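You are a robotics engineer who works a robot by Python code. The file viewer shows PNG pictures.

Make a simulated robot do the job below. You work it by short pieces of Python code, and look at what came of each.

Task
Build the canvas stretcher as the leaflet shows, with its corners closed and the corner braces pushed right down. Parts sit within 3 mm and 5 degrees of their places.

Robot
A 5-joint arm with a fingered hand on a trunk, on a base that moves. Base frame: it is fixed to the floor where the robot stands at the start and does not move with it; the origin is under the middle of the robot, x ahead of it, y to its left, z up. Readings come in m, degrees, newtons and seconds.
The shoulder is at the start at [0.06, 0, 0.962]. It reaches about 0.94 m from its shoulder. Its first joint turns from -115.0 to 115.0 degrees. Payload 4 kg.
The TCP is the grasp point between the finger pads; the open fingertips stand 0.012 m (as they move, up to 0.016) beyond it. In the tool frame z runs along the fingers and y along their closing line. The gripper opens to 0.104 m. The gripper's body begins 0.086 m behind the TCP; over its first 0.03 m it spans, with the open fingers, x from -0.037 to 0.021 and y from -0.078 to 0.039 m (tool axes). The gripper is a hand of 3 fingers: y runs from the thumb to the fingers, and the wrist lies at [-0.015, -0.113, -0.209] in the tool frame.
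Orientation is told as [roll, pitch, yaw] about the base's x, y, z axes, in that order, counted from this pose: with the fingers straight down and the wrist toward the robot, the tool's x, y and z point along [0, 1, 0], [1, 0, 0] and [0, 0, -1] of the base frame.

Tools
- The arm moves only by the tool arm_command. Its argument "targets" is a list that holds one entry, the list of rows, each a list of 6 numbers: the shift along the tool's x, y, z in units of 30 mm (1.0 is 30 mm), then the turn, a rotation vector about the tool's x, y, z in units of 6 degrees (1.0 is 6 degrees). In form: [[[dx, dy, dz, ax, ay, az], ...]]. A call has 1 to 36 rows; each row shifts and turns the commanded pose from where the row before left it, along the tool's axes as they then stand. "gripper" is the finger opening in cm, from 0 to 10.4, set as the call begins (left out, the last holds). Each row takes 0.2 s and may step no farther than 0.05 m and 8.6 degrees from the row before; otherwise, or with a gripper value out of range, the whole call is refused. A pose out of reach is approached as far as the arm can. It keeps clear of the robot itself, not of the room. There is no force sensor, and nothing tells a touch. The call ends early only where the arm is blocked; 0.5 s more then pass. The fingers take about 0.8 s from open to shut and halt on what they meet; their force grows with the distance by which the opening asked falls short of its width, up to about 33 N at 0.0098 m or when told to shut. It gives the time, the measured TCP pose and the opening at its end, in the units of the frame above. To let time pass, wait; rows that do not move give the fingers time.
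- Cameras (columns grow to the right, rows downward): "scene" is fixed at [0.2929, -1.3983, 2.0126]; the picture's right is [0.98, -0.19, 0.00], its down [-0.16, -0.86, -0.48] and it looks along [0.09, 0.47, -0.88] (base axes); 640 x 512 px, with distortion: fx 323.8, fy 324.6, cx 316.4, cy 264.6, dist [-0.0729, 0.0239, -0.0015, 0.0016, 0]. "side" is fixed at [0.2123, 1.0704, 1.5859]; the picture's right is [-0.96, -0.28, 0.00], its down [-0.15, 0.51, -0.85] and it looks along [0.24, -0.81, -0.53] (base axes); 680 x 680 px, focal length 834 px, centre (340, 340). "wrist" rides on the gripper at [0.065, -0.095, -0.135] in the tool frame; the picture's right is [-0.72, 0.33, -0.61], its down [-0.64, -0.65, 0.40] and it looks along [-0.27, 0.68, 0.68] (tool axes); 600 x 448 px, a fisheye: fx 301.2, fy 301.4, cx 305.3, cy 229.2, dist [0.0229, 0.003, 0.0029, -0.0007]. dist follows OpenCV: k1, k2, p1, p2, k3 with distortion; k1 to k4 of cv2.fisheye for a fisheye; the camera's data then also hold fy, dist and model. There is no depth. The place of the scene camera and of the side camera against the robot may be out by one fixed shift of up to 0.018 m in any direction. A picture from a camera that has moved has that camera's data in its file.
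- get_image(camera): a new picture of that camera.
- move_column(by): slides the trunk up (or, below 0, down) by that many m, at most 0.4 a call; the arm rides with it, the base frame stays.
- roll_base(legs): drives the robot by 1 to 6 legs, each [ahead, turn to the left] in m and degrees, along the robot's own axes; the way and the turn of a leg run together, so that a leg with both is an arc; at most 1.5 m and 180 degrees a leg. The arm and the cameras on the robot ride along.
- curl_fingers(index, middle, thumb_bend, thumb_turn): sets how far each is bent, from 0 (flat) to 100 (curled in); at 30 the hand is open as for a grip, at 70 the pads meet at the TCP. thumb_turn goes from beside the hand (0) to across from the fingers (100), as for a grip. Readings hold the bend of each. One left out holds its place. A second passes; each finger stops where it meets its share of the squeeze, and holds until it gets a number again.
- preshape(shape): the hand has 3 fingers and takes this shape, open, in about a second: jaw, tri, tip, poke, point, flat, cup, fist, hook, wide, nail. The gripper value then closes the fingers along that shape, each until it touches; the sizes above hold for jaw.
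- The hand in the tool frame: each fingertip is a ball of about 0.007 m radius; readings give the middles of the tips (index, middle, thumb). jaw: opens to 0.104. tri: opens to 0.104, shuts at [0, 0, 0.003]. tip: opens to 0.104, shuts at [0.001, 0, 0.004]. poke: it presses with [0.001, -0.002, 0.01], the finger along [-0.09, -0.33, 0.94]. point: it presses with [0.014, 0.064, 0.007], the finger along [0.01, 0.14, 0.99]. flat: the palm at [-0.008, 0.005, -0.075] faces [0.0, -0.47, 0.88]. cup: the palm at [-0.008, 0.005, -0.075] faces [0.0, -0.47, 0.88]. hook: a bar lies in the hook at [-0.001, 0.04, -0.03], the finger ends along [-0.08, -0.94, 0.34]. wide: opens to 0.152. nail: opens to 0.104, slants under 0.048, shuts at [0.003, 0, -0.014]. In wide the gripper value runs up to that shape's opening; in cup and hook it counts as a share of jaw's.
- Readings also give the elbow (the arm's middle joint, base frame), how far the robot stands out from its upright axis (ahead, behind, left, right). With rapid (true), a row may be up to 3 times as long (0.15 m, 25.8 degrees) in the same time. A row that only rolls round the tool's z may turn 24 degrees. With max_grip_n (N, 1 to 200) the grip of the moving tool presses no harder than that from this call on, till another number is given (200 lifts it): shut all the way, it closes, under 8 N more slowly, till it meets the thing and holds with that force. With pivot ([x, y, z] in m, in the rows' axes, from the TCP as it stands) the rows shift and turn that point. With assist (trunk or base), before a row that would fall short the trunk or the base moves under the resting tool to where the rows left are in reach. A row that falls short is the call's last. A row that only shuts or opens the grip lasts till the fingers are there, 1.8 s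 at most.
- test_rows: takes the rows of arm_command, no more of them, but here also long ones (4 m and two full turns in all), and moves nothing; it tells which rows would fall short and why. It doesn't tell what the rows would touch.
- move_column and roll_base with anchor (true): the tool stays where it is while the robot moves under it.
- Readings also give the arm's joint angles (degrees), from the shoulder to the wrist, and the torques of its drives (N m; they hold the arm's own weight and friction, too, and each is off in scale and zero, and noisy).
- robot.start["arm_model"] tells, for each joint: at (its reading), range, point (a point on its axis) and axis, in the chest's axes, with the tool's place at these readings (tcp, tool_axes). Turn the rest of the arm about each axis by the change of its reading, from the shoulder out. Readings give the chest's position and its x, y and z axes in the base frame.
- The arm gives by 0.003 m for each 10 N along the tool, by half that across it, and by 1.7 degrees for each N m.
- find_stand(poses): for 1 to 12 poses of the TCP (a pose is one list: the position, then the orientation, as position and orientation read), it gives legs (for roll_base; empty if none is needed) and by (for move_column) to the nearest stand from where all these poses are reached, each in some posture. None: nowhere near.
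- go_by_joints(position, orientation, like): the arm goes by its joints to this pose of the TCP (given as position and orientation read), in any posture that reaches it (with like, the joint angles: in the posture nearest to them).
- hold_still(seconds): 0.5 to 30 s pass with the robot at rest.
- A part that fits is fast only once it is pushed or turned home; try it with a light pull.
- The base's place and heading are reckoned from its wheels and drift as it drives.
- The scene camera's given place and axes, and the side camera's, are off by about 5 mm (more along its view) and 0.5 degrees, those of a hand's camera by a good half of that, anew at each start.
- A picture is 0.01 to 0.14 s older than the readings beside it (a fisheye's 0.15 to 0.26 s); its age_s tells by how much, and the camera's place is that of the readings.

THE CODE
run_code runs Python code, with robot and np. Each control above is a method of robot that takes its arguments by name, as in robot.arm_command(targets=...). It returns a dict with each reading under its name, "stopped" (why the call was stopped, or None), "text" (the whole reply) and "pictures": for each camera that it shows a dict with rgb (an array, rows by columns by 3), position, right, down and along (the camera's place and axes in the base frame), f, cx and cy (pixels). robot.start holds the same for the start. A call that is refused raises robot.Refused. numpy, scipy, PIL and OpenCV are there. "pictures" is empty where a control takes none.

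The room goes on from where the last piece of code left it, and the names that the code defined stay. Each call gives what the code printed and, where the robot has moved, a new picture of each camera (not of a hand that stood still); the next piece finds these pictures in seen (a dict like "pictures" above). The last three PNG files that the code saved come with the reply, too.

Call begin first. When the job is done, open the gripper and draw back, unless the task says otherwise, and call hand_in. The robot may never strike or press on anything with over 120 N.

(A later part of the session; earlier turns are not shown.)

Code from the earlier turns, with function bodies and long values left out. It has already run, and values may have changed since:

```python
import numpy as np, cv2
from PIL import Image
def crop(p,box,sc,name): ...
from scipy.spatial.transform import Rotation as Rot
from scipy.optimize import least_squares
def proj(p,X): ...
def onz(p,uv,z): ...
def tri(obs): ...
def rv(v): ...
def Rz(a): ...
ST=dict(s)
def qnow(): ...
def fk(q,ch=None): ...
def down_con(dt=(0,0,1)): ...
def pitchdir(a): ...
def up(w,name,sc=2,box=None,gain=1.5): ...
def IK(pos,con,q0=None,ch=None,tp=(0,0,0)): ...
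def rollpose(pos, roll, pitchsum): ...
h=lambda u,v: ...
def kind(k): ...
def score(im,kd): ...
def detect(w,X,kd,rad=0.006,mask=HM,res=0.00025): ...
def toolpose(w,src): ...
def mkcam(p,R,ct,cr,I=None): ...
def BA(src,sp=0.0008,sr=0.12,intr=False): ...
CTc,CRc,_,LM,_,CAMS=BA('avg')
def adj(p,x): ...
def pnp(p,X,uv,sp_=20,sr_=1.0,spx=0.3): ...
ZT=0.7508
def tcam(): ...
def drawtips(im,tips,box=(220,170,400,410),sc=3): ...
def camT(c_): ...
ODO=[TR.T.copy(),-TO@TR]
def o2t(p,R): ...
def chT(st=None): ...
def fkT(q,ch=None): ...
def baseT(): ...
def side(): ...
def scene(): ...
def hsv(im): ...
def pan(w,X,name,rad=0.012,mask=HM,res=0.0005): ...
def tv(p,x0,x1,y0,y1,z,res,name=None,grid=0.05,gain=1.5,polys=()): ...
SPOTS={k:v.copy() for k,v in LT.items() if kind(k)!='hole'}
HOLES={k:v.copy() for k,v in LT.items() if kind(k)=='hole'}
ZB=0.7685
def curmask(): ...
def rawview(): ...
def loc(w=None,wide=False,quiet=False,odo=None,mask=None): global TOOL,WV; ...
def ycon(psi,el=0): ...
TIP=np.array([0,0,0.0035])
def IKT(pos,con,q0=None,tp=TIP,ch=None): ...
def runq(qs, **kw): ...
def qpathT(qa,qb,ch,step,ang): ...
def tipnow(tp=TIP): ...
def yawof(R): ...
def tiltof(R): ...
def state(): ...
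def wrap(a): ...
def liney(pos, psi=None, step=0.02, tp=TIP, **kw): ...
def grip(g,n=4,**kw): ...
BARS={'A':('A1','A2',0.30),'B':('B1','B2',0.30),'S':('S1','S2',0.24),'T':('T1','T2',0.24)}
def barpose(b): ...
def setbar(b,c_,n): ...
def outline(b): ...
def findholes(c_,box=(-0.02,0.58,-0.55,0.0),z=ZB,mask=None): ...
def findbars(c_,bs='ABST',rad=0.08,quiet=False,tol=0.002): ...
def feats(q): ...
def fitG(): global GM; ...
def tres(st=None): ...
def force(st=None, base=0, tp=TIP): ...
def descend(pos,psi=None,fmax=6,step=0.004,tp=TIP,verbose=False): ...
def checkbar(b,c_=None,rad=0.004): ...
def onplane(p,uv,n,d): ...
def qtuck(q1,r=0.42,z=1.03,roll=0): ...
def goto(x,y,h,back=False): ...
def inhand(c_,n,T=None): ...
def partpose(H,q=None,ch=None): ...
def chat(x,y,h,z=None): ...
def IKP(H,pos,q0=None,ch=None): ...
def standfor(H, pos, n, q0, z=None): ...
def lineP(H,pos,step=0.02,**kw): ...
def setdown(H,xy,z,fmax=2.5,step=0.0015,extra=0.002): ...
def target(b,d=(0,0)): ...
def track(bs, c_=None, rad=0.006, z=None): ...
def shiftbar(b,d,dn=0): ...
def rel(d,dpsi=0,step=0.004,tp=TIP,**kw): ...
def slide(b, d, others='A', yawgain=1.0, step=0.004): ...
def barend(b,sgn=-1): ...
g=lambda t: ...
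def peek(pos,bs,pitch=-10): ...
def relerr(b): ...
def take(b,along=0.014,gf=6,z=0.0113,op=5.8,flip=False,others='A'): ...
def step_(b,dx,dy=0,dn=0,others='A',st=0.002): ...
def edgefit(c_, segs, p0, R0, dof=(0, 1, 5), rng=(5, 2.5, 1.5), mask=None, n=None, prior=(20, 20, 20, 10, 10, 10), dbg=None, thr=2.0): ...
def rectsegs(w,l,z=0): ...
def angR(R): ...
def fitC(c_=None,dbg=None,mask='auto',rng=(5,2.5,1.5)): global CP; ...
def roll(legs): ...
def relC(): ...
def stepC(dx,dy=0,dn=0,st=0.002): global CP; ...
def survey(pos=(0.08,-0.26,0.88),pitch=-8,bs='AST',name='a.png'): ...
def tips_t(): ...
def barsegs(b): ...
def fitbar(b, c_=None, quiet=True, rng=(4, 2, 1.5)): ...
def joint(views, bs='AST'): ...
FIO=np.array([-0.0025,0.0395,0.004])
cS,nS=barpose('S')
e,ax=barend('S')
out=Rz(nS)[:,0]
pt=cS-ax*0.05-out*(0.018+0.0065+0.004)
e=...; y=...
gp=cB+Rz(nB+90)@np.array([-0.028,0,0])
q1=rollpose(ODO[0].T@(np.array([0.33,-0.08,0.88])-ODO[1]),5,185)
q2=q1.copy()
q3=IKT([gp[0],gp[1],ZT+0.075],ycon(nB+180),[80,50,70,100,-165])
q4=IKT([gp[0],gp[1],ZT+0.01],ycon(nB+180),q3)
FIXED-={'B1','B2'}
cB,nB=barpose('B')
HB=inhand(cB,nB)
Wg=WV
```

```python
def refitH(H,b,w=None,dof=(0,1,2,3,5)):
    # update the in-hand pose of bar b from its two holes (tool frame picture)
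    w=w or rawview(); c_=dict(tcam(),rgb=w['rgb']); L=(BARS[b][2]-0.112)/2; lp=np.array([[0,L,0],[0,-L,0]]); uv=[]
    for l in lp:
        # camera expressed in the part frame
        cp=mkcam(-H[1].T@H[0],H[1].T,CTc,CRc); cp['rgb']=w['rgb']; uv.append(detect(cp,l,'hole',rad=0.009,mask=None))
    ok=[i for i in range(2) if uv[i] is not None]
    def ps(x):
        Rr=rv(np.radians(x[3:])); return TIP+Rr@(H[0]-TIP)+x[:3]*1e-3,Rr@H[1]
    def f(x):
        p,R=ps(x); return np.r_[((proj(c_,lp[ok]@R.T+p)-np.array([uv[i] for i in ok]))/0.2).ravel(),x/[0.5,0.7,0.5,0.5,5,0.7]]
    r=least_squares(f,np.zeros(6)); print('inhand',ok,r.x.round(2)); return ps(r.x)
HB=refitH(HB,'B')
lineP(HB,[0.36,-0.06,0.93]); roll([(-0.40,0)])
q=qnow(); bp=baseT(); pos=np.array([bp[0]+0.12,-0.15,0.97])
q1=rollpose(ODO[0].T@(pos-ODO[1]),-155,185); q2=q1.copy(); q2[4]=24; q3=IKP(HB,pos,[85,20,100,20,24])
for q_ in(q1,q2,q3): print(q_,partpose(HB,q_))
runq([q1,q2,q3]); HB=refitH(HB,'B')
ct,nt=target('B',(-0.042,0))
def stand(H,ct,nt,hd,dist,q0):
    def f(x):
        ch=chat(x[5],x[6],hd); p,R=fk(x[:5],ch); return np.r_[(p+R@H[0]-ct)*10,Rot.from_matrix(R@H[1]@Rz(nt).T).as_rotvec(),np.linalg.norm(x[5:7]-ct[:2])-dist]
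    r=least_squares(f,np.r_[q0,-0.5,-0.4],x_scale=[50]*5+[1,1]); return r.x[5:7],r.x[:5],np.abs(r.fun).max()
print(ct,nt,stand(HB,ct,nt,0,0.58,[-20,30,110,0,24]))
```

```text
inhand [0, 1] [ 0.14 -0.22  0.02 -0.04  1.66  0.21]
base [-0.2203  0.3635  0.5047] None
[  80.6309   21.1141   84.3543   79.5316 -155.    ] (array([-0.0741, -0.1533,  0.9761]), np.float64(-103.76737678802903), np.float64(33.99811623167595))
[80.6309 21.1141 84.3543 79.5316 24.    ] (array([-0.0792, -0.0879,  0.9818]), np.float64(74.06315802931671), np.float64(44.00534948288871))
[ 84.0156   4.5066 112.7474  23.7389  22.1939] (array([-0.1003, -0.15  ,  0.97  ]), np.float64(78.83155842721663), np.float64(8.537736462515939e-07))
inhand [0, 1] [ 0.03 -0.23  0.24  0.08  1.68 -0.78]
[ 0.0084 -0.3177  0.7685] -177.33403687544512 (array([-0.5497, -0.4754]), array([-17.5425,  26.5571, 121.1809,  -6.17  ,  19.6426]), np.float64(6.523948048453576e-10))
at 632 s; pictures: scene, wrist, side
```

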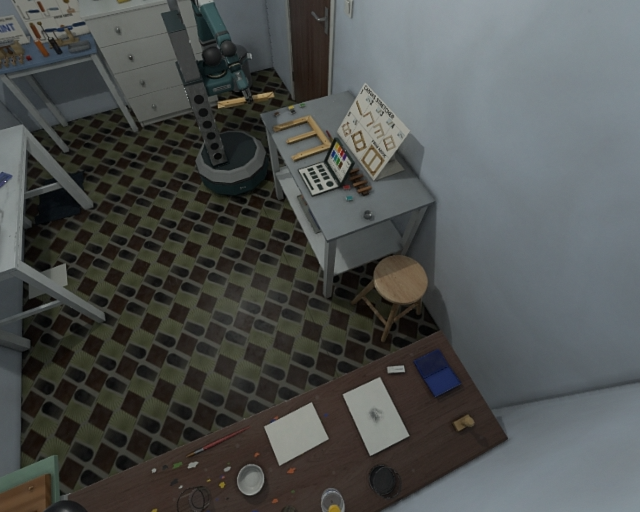

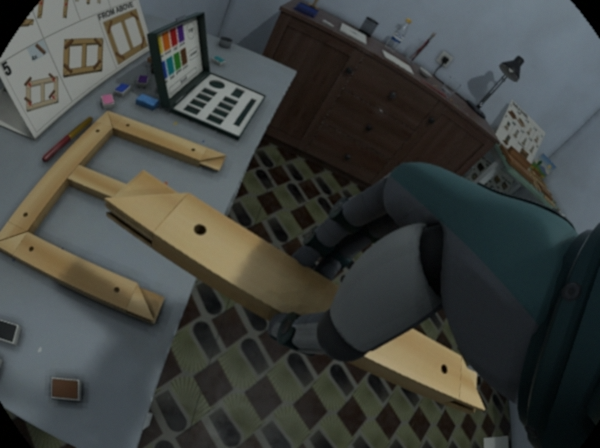

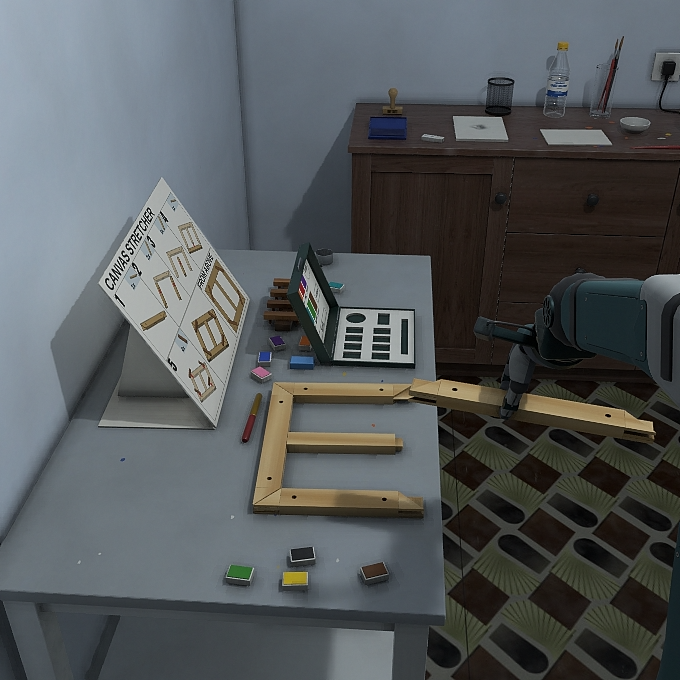

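```python
grip(0,2,max_grip_n=25)
ct,nt=target('B',(-0.042,0)); xy,qq,e=stand(HB,ct,nt,90,0.54,[70,30,110,0,24]); print(xy,qq)
roll([(xy[0]-baseT()[0],0),(0,90-baseT()[2])]); b=baseT(); goto(xy[0],xy[1],90,back=True)
HB=refitH(HB,'B')
runq([IKP(HB,[0.0,-0.32,0.90])]); FIXED|={'A1','A2','S1','S2','T1','T2'}; loc(wide=True); print(baseT()); 
sv=side(); joint([sv]); relerr('S'); relerr('T'); fitC(sv); relC(); print(standfor(HB,ct,nt,qnow()))
```

```text
[-0.4863 -0.5342] [ 72.4622  26.1788 121.8892  -6.4927  19.6366]
base [-0.4804  0.3583 89.1047] None
base [-0.4841 -0.4993 89.4047] None
inhand [0, 1] [ 0.23  0.02 -0.11 -0.04 -0.23  0.4 ]
loc n 8 res {} corr [ 0.   -0.   -0.06 -0.01  0.04  0.   12.62 -1.18  0.88] tool [ 0.0116 -0.2885  0.9009] [12.44  0.26 -1.94]
[-0.4714 -0.5004 90.2842]
joint 17 obs; rms 0.35 per bar [2, 2, 2]
S rel: dx -1.2 dy 0.1 (far -0.3 near 0.6) yaw -0.24 | A [ 0.2539 -0.3059] 2.49
T rel: dx 0.2 dy -0.7 (far 0.4 near -1.8) yaw 0.62 | A [ 0.2539 -0.3059] 2.49
C [ 0.1517 -0.3106] n -87.27 moved 0.4 res 0.21 pts 194
C rel: dx -0.4 dy -0.3 (far 0.1 near -0.7) yaw 0.23 | A [ 0.2539 -0.3059] 2.49
(np.float64(-0.03570378446105957), array([ 72.0871,  24.5967, 124.6169,  -7.7428,  19.9686]), np.float64(1.1504130981165872e-11))
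at 646 s; pictures: scene, wrist, side
```

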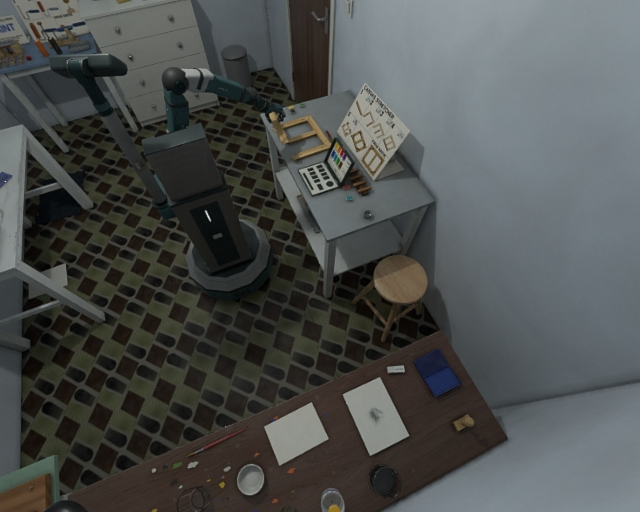

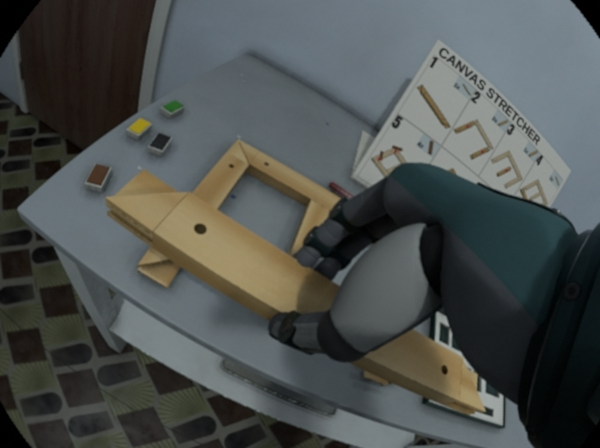

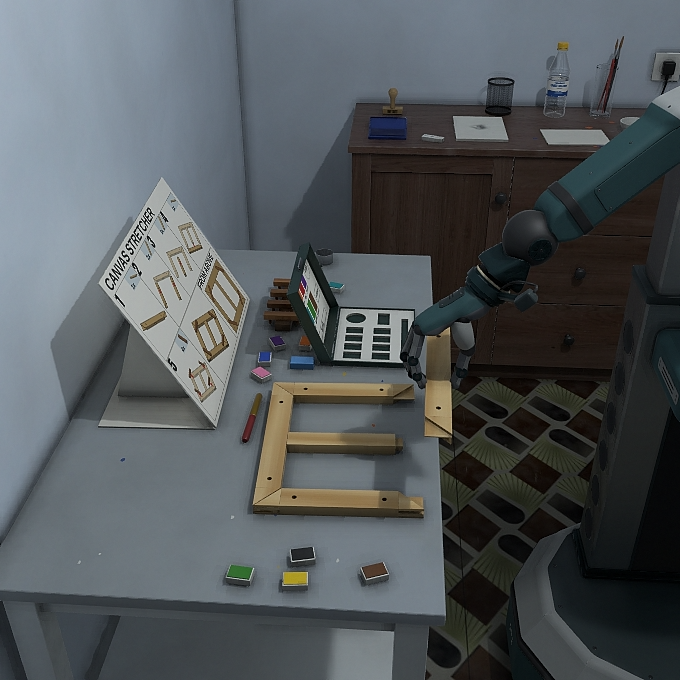

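```python
roll([(-0.036,0)]); loc(wide=True); HB=refitH(HB,'B',WV['raw']); ct,nt=target('B',(-0.044,-0.0006)); print(standfor(HB,ct,nt,qnow()))
lineP(HB,ct+[0,0,0.05]); lineP(HB,ct+[0,0,0.024],step=0.01); loc(); HB=refitH(HB,'B',WV['raw']); state()
p,R=TOOL; Rp=R@HB[1]; print(p+R@HB[0],angR(Rp),Rp[2])
sv=side(); pc=p+R@HB[0]
for sg in(1,-1):
    X=pc+Rp@np.array([0,sg*0.094,0]); u1=detect(sv,X,'hole',mask=None); u2=detect(WV,X,'hole',mask=None)
    print(X, tri([(sv,u1),(WV,u2)]) if u1 is not None and u2 is not None else (u1,u2))
```

```text
base [-0.4722 -0.5325 90.3842] None
loc n 7 res {} corr [-0.   -0.    0.47  0.03 -0.02  0.   -0.13 -0.45  0.04] tool [ 0.0119 -0.3251  0.9004] [12.44  0.17 -1.92]
inhand [0, 1] [ 0.22 -0.09 -0.16 -0.09  0.24  0.83]
(np.float64(-0.005639016952851186), array([ 71.8879,  24.6203, 124.5532,  -7.7194,  19.5614]), np.float64(1.1673995103933521e-11))
loc n 7 res {} corr [-0.22 -0.16  0.49  0.09 -0.03 -0.03 -0.22 -0.16 -0.01] tool [ 0.0049 -0.2889  0.7922] [12.07  0.06  2.82]
inhand [0, 1] [-0.21  0.04  0.12  0.06 -0.05 -0.57]
t 650.2 tip [ 0.0044 -0.288   0.7885] yaw 2.85 tilt 12.00 el -0.14 q [ 72.   21.  124.4  -3.9  19.5] w 0.0287 tq [ -1.4  -20.69  -6.23  -0.91  -0.03]
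[ 0.0053 -0.3158  0.7937] -177.14303835497378 [-0.0017  0.0003  1.    ]
[ 0.01   -0.4097  0.7937] (None, array([443.7471, 370.2168]))
[ 0.0006 -0.2219  0.7936] (array([-0.0002, -0.2221,  0.7945]), [0.0003, 0.0003])
at 650 s; pictures: scene, wrist, side
```

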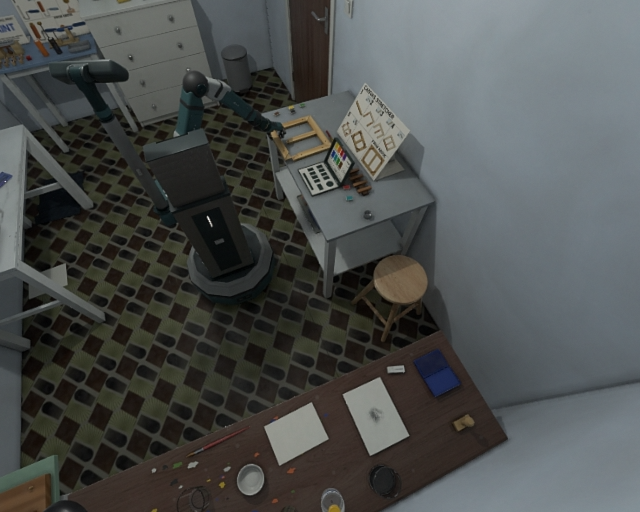

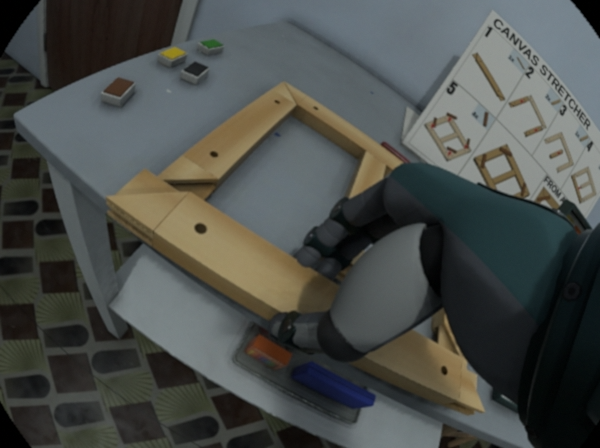

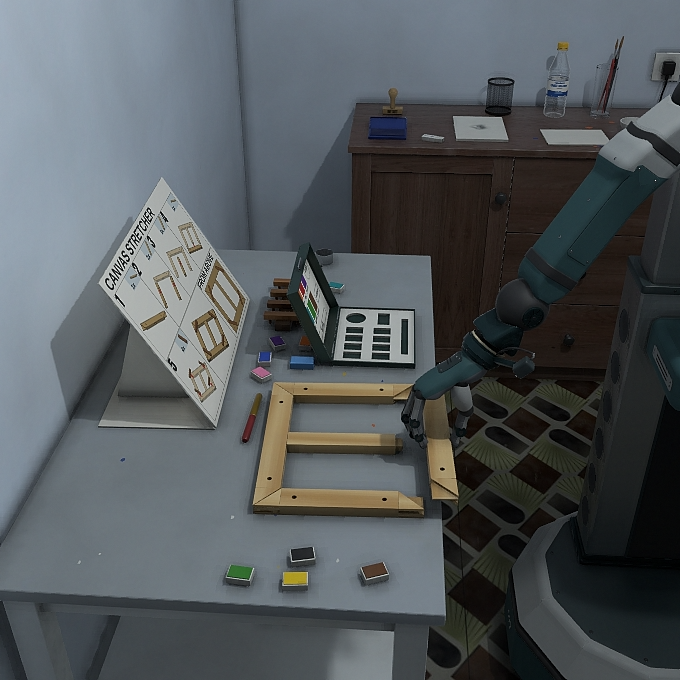

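```python
ct,nt=target('B',(-0.042,-0.0006))
setdown(HB,ct[:2],ZB,fmax=1.8,extra=0.001); c2,n2,_=partpose(HB); setbar('B',c2,n2)
grip(0,3,max_grip_n=6); loc(); print(track('B')); relerr('B'); state(); print(force())
sv=side(); print(checkbar('B',sv)); crop(sv,(380,370,480,540),6,'a.png')
```

```text
[ 0.009  -0.3179  0.7725] [-0.5 -0.4  0.3]
[ 0.0088 -0.3159  0.7713] [ 0.6 -0.4 -0.6]
[ 0.009  -0.3179  0.7689] [-1.1 -0.4  1.5]
[ 0.0078 -0.3174  0.767 ] [ 0.8 -0.5  1.5]
loc n 7 res {} corr [ 0.06  0.09  0.08  0.06 -0.02  0.    0.06  0.09  0.  ] tool [ 0.0084 -0.2906  0.7664] [12.19  0.03  2.35]
{'B': ['B1', 'B2']}
B rel: dx -41.9 (L -42.7 R -41.2) dy -0.5 yaw 0.32 | A [ 0.2539 -0.3059] 2.49
t 655.4 tip [ 0.0079 -0.2897  0.763 ] yaw 2.39 tilt 12.14 el -0.07 q [ 72.3  24.9 124.2  -7.7  19.7] w 0.0309 tq [ -1.26 -19.25  -5.12  -0.3   -0.14]
[0.4557 0.1163 2.5303]
check {'B1': array([-0.9, -0.1]), 'B2': None}
True
at 655 s; pictures: scene, wrist, side, a.png
```

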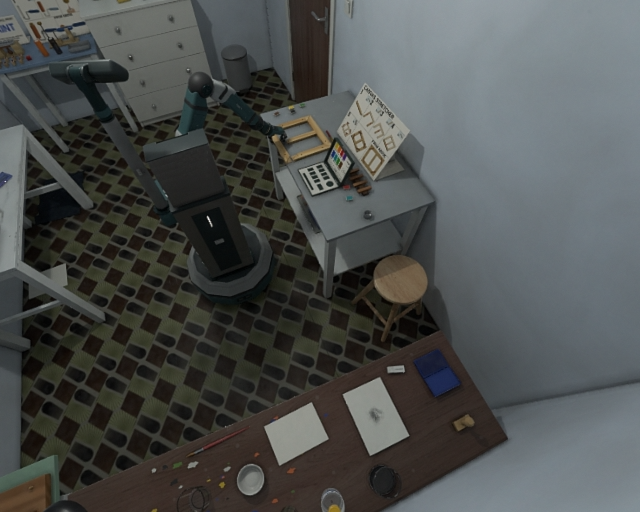

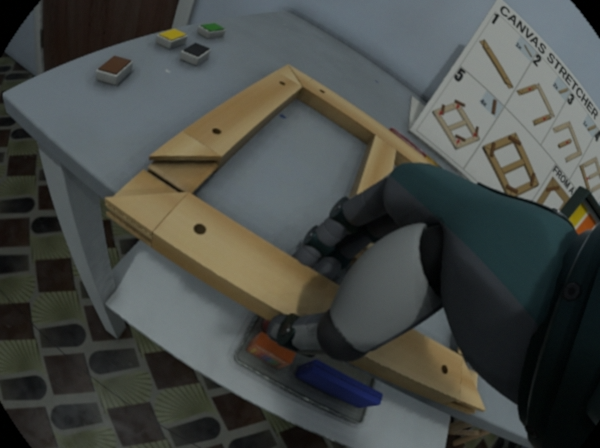

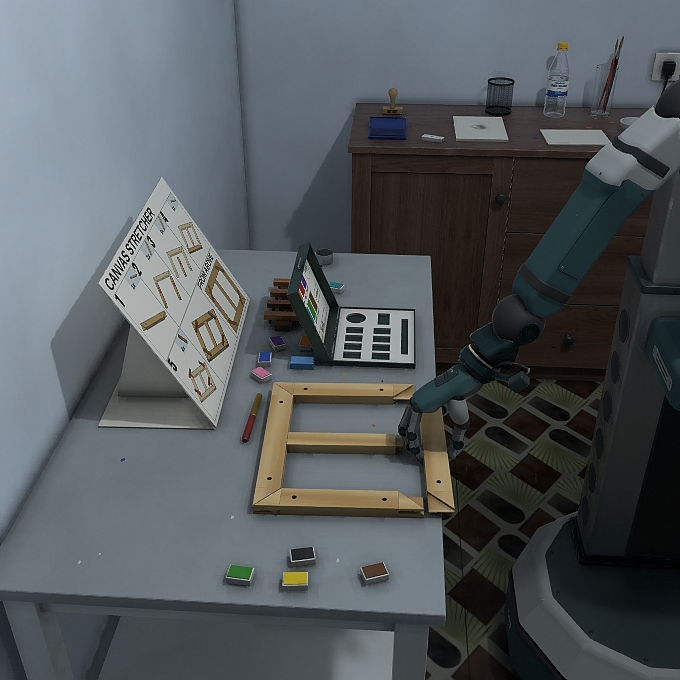

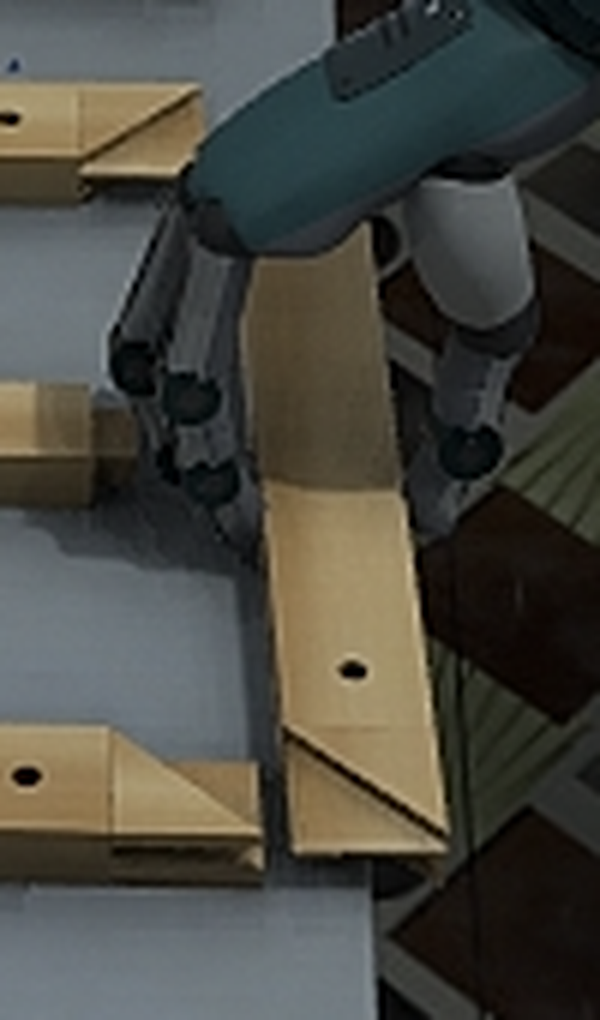

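```python
def snapshotH(sv): 
    o={}
    for k in('A1','A2','S1','S2','T1','T2'):
        u=detect(sv,HOLES[k],'hole',rad=0.006,mask=None)
        if u is not None: o[k]=onz(sv,u,ZB)[0]
    return o
def moved(h0):
    h1=snapshotH(side()); d={k:((h1[k]-h0[k])[:2]*1e3).round(1) for k in h1 if k in h0 and np.linalg.norm(h1[k]-h0[k])>0.0004}
    if d: print('MOVED',d)
    return max([np.linalg.norm(v) for v in d.values()]+[0])
H0=snapshotH(sv); print(list(H0))
for dx in(0.003,0.002,0.002,0.002):
    e,y=step_('B',dx,0,0,others='')
    if moved(H0)>0.8: break
sv=side(); crop(sv,(380,370,480,540),6,'a.png'); up(WV,'b.png',7,(90,120,250,260),1.6)
```

```text
['A1', 'A2', 'S1', 'S2', 'T1', 'T2']
{'B': ['B1', 'B2']} F [-3.1 -1.7  6.5] z 0.7625
B rel: dx -41.8 (L -42.4 R -41.1) dy -0.7 yaw 0.27 | A [ 0.2539 -0.3059] 2.49
{'B': ['B1', 'B2']} F [-3.  -0.9  5.3] z 0.7629
B rel: dx -39.1 (L -39.4 R -38.7) dy -0.4 yaw 0.16 | A [ 0.2539 -0.3059] 2.49
{'B': ['B1', 'B2']} F [-3.1 -0.5  5.1] z 0.7623
B rel: dx -37.1 (L -37.5 R -36.7) dy -0.4 yaw 0.17 | A [ 0.2539 -0.3059] 2.49
{'B': ['B1', 'B2']} F [-1.9  0.3  3.8] z 0.7617
B rel: dx -35.6 (L -36.4 R -34.8) dy -0.4 yaw 0.35 | A [ 0.2539 -0.3059] 2.49
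at 659 s; pictures: scene, wrist, side, a.png, b.png
```

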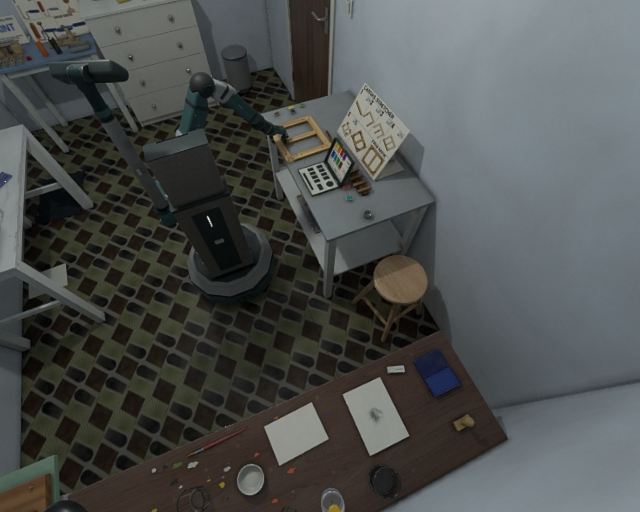

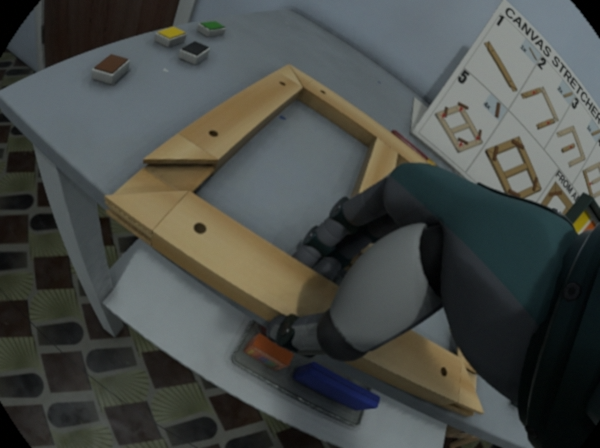

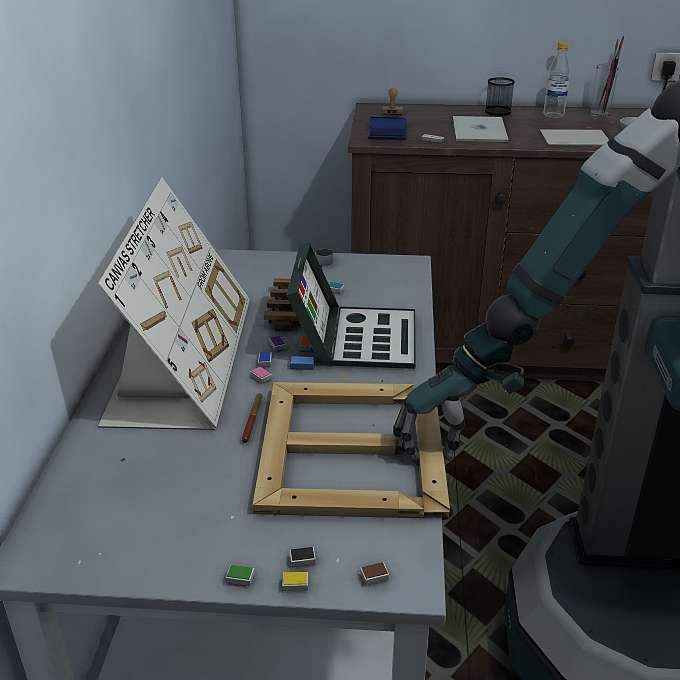

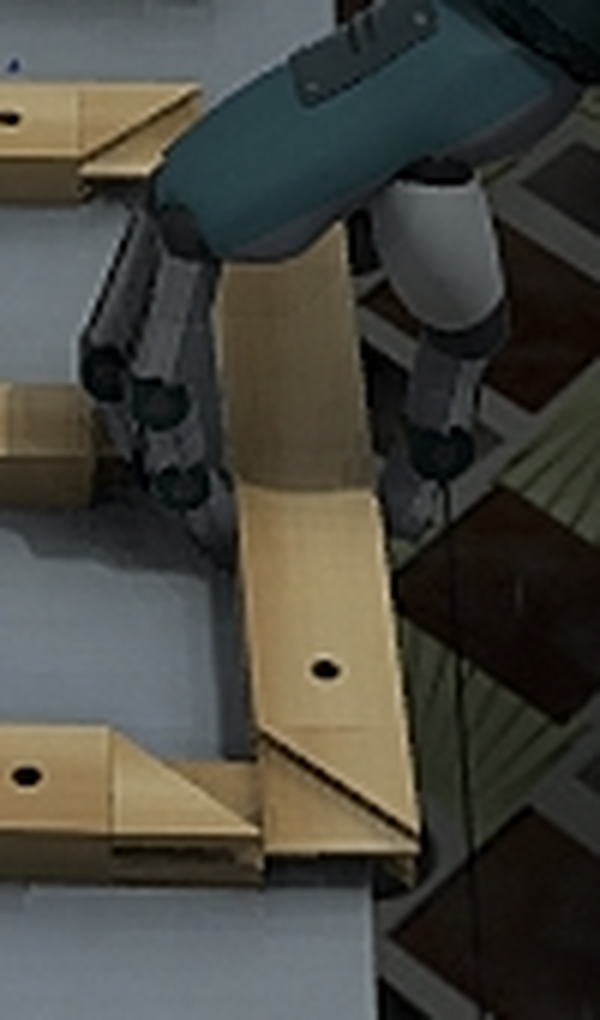

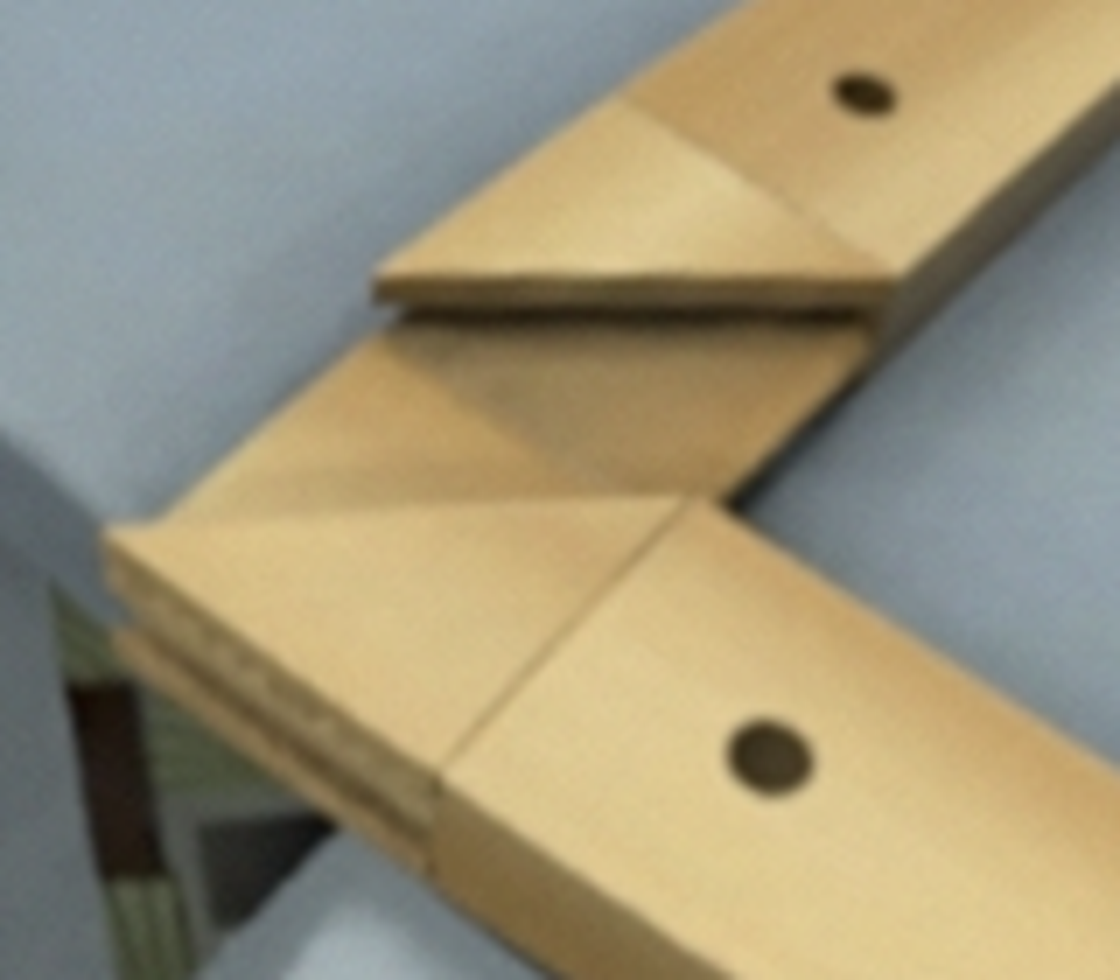

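```python
grip(4.4,6); loc(quiet=True); print(track('B')); relerr('B'); print(moved(H0))
rel([0,0,0.03],step=0.005); grip(10.4); runq([IKT((0.06,-0.36,0.90),down_con(pitchdir(-12)))]); V=[loc()]; sv=side(); V.append(sv); C=joint(V,'ASTB'); relerr('S');relerr('T');relerr('B'); fitC(C[0]); relC()
tv(C[0],-0.02,0.32,-0.50,-0.12,ZB,0.0004,'a.png',polys=[outline(b) for b in 'ASTB'],grid=0)
```

```text
{'B': ['B1', 'B2']}
B rel: dx -35.3 (L -36.1 R -34.5) dy -0.3 yaw 0.33 | A [ 0.2539 -0.3059] 2.49
MOVED {'A2': array([1., 0.])}
1.0
loc n 11 res {} corr [ 0.28 -0.04  0.56  0.06 -0.06 -0.    0.28 -0.04 -0.  ] tool [ 0.0596 -0.3624  0.9039] [ 0.11 11.58 10.27]
joint 32 obs; rms 0.34 per bar [3, 4, 2, 4]
S rel: dx -1.2 dy 0.8 (far -0.2 near 1.7) yaw -0.52 | A [ 0.2546 -0.3059] 2.75
T rel: dx -0.8 dy -0.3 (far 0.4 near -1.0) yaw 0.37 | A [ 0.2546 -0.3059] 2.75
B rel: dx -35.7 (L -36.3 R -35.2) dy 0.4 yaw 0.22 | A [ 0.2546 -0.3059] 2.75
C [ 0.153  -0.3117] n -86.84 moved 1.7 res 0.08 pts 188
C rel: dx 0.3 dy -0.9 (far -0.3 near -1.6) yaw 0.41 | A [ 0.2546 -0.3059] 2.75
at 673 s; pictures: scene, wrist, side, a.png
```

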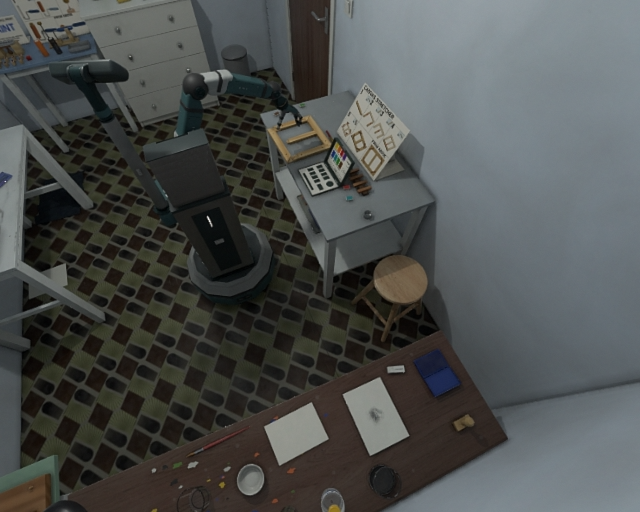

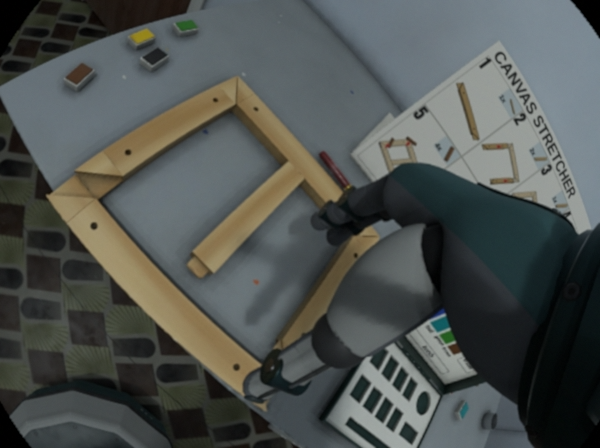

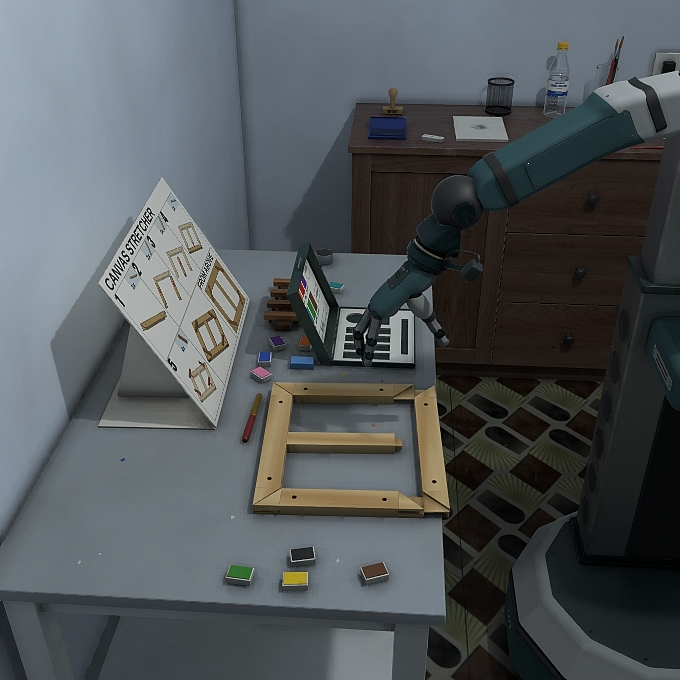

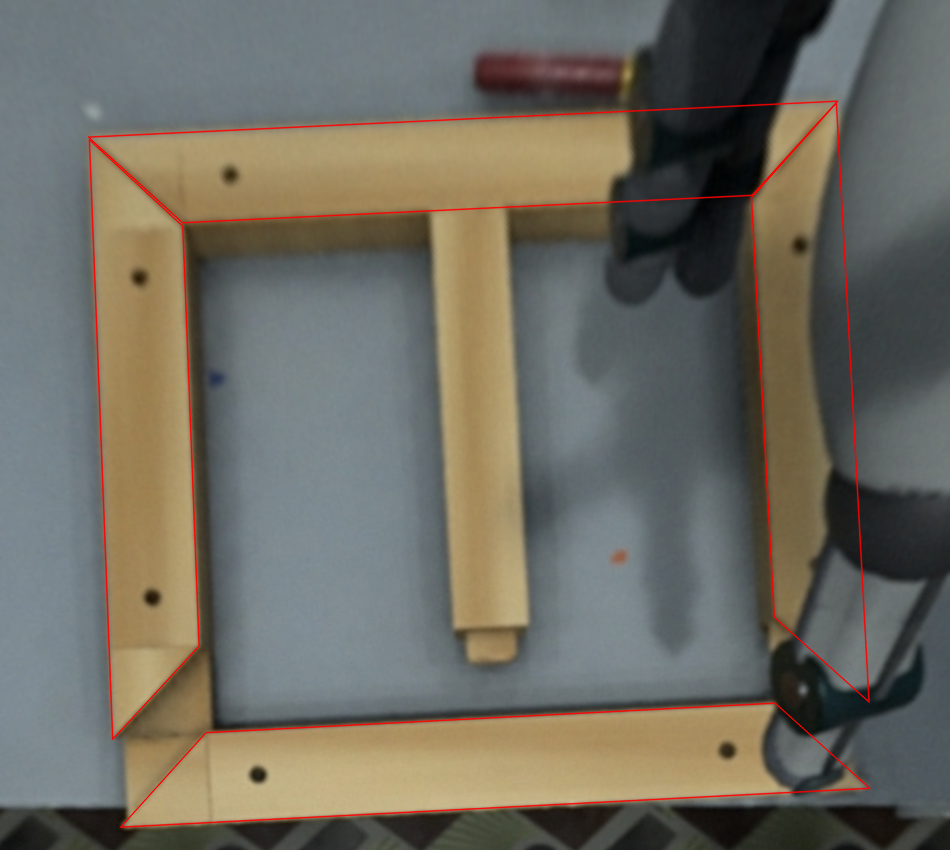

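```python
TH=np.array([0,-0.0584,0.002])
def relp(d,tp,step=0.003,**kw):
    p,R=fkT(qnow()); a=p+R@tp; cc=down_con(R.T@np.array([0,0,-1.])); d=np.r_[d,0][:3]; n=max(1,int(np.ceil(np.linalg.norm(d)/step))); q=qnow(); qs=[]
    for i in range(1,n+1): q=IKT(a+d*i/n,cc,q,tp); qs.append(q)
    return runq(qs,**kw)
def gop(pos,tp,con,step=0.02,q0=None):
    a=tipnow(tp); pos=np.array(pos,float); n=max(1,int(np.ceil(np.linalg.norm(pos-a)/step))); q=qnow() if q0 is None else q0; qs=[]
    for i in range(1,n+1): q=IKT(a+(pos-a)*i/n,con,q,tp); qs.append(q)
    return runq(qs)
def downp(pos,tp,con,fmax=5,step=0.004):
    a=tipnow(tp); pos=np.array(pos,float); n=int(np.ceil(np.linalg.norm(pos-a)/step)); f0=force(tp=tp)
    for i in range(1,n+1):
        gop(a+(pos-a)*i/n,tp,con); f=force(tp=tp)-f0
        if np.linalg.norm(f)>fmax: print('CONTACT',tipnow(tp),f); return False
    return True
FIXED=set(); c13=down_con(pitchdir(13)); cB,nB=barpose('B'); fx=Rz(barpose('A')[1])[:,0]; fy=Rz(barpose('A')[1])[:,1]
pt=cB-fx*(0.018+0.0075+0.006)+fy*0.002
runq([IKT([pt[0],pt[1],ZT+0.07],c13,tp=TH)]); gop([pt[0],pt[1],ZT+0.034],TH,c13); loc(); assert checkbar('B')
assert downp([pt[0],pt[1],ZT+0.011],TH,c13); loc(); print(fitbar('B')); relerr('B'); H0=snapshotH(side()); print(list(H0))
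for i in range(8):
    relp(fx*0.004,TH,0.002); loc(quiet=True); print(fitbar('B'),force(tp=TH).round(1)); e,y=relerr('B')
    if moved(H0)>1.0 or e[0]>-0.019: break
```

```text
loc n 6 res {'yellow': 0.8} corr [-0.03 -0.05  0.4  -0.01 -0.   -0.   -0.03 -0.05 -0.  ] tool [ 0.0375 -0.2991  0.8011] [ -0.03 -12.88  17.31]
check {'B1': array([0.5, 0.2]), 'B2': array([-0.1,  0.5])}
loc n 6 res {'yellow': 2.3} corr [ 0.03  0.34  0.49  0.02 -0.04 -0.01  0.03  0.34  0.01] tool [ 0.0383 -0.3005  0.7765] [ -0.07 -13.43  17.22]
['B1', 'B2']
B rel: dx -35.4 (L -35.6 R -35.2) dy 1.2 yaw 0.07 | A [ 0.2546 -0.3059] 2.75
['A1', 'A2', 'S1', 'S2', 'T1', 'T2']
['B1', 'B2'] [-0.3 -0.4  0.3]
B rel: dx -35.4 (L -35.6 R -35.3) dy 0.7 yaw 0.06 | A [ 0.2546 -0.3059] 2.75
['B1', 'B2'] [-0.  -0.1 -0.1]
B rel: dx -33.6 (L -34.1 R -33.2) dy 0.6 yaw 0.20 | A [ 0.2546 -0.3059] 2.75
['B1', 'edges 171 0.14'] [-0.3 -0.1  0.6]
B rel: dx -28.9 (L -29.3 R -28.5) dy 1.1 yaw 0.17 | A [ 0.2546 -0.3059] 2.75
['B1', 'edges 171 0.13'] [-0.5 -0.2  0.4]
B rel: dx -25.2 (L -25.7 R -24.7) dy 0.8 yaw 0.24 | A [ 0.2546 -0.3059] 2.75
['B1', 'edges 169 0.14'] [-0.7 -0.1  0.4]
B rel: dx -21.6 (L -22.0 R -21.3) dy 0.8 yaw 0.14 | A [ 0.2546 -0.3059] 2.75
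['B1', 'edges 171 0.12'] [-0.2  0.1  0.4]
B rel: dx -17.6 (L -18.5 R -16.8) dy -0.2 yaw 0.37 | A [ 0.2546 -0.3059] 2.75
at 700 s; pictures: scene, wrist, side
```

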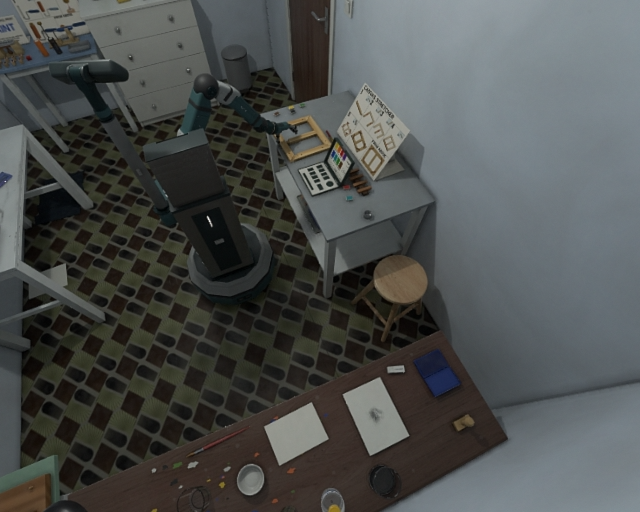

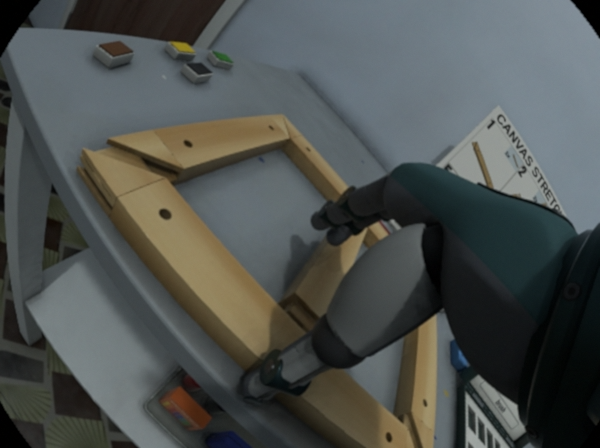

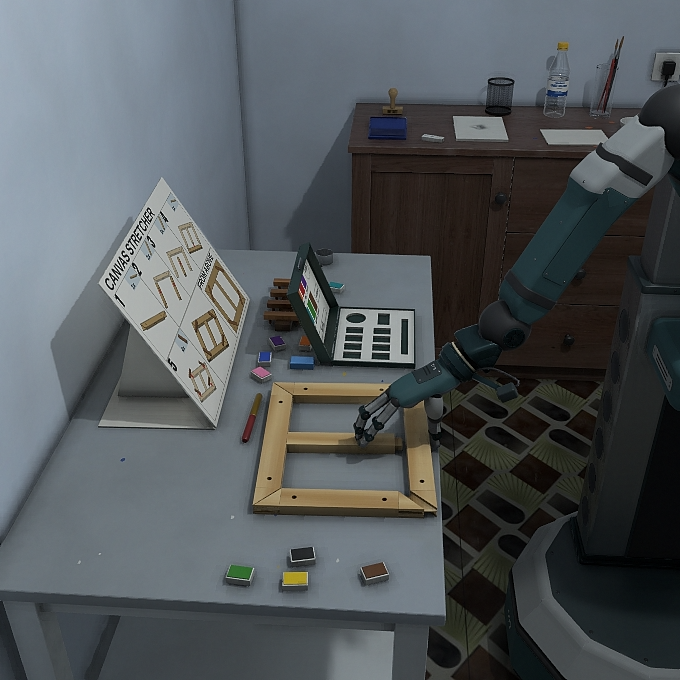

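```python
def fullsurvey(poses=(((0.07,-0.37,0.90),-14),),name='a.png',bs='ASTB'):
    V=[]
    for pos,pi in poses:
        runq([IKT(pos,down_con(pitchdir(pi)))]); V.append(loc(quiet=True))
    V.append(side()); C=joint(V,bs)
    for b in bs[1:]: relerr(b)
    for c_ in C: fitC(c_); relC()
    if name: tv(C[0],-0.02,0.32,-0.50,-0.12,ZB,0.0004,name,polys=[outline(b) for b in bs],grid=0)
    return C
relp(-fx*0.005,TH); relp([0,0,0.03],TH,0.01)
C=fullsurvey((((0.09,-0.40,0.90),-16),((0.03,-0.36,0.88),-8)))
```

```text
joint 42 obs; rms 0.34 per bar [5, 6, 3, 5]
S rel: dx -1.2 dy 0.8 (far -0.2 near 1.7) yaw -0.53 | A [ 0.2545 -0.3058] 2.73
T rel: dx -0.8 dy -0.4 (far 0.5 near -1.3) yaw 0.52 | A [ 0.2545 -0.3058] 2.73
B rel: dx -17.6 (L -18.8 R -16.4) dy -0.0 yaw 0.50 | A [ 0.2545 -0.3058] 2.73
C [ 0.153  -0.3117] n -86.96 moved 0.0 res 0.19 pts 187
C rel: dx 0.4 dy -1.0 (far -0.5 near -1.5) yaw 0.32 | A [ 0.2545 -0.3058] 2.73
C [ 0.1527 -0.3115] n -86.92 moved 0.3 res 0.08 pts 188
C rel: dx 0.1 dy -0.9 (far -0.3 near -1.5) yaw 0.35 | A [ 0.2545 -0.3058] 2.73
C [ 0.1526 -0.3116] n -86.88 moved 0.2 res 0.20 pts 195
C rel: dx -0.1 dy -0.9 (far -0.2 near -1.5) yaw 0.40 | A [ 0.2545 -0.3058] 2.73
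at 710 s; pictures: scene, wrist, side, a.png
```

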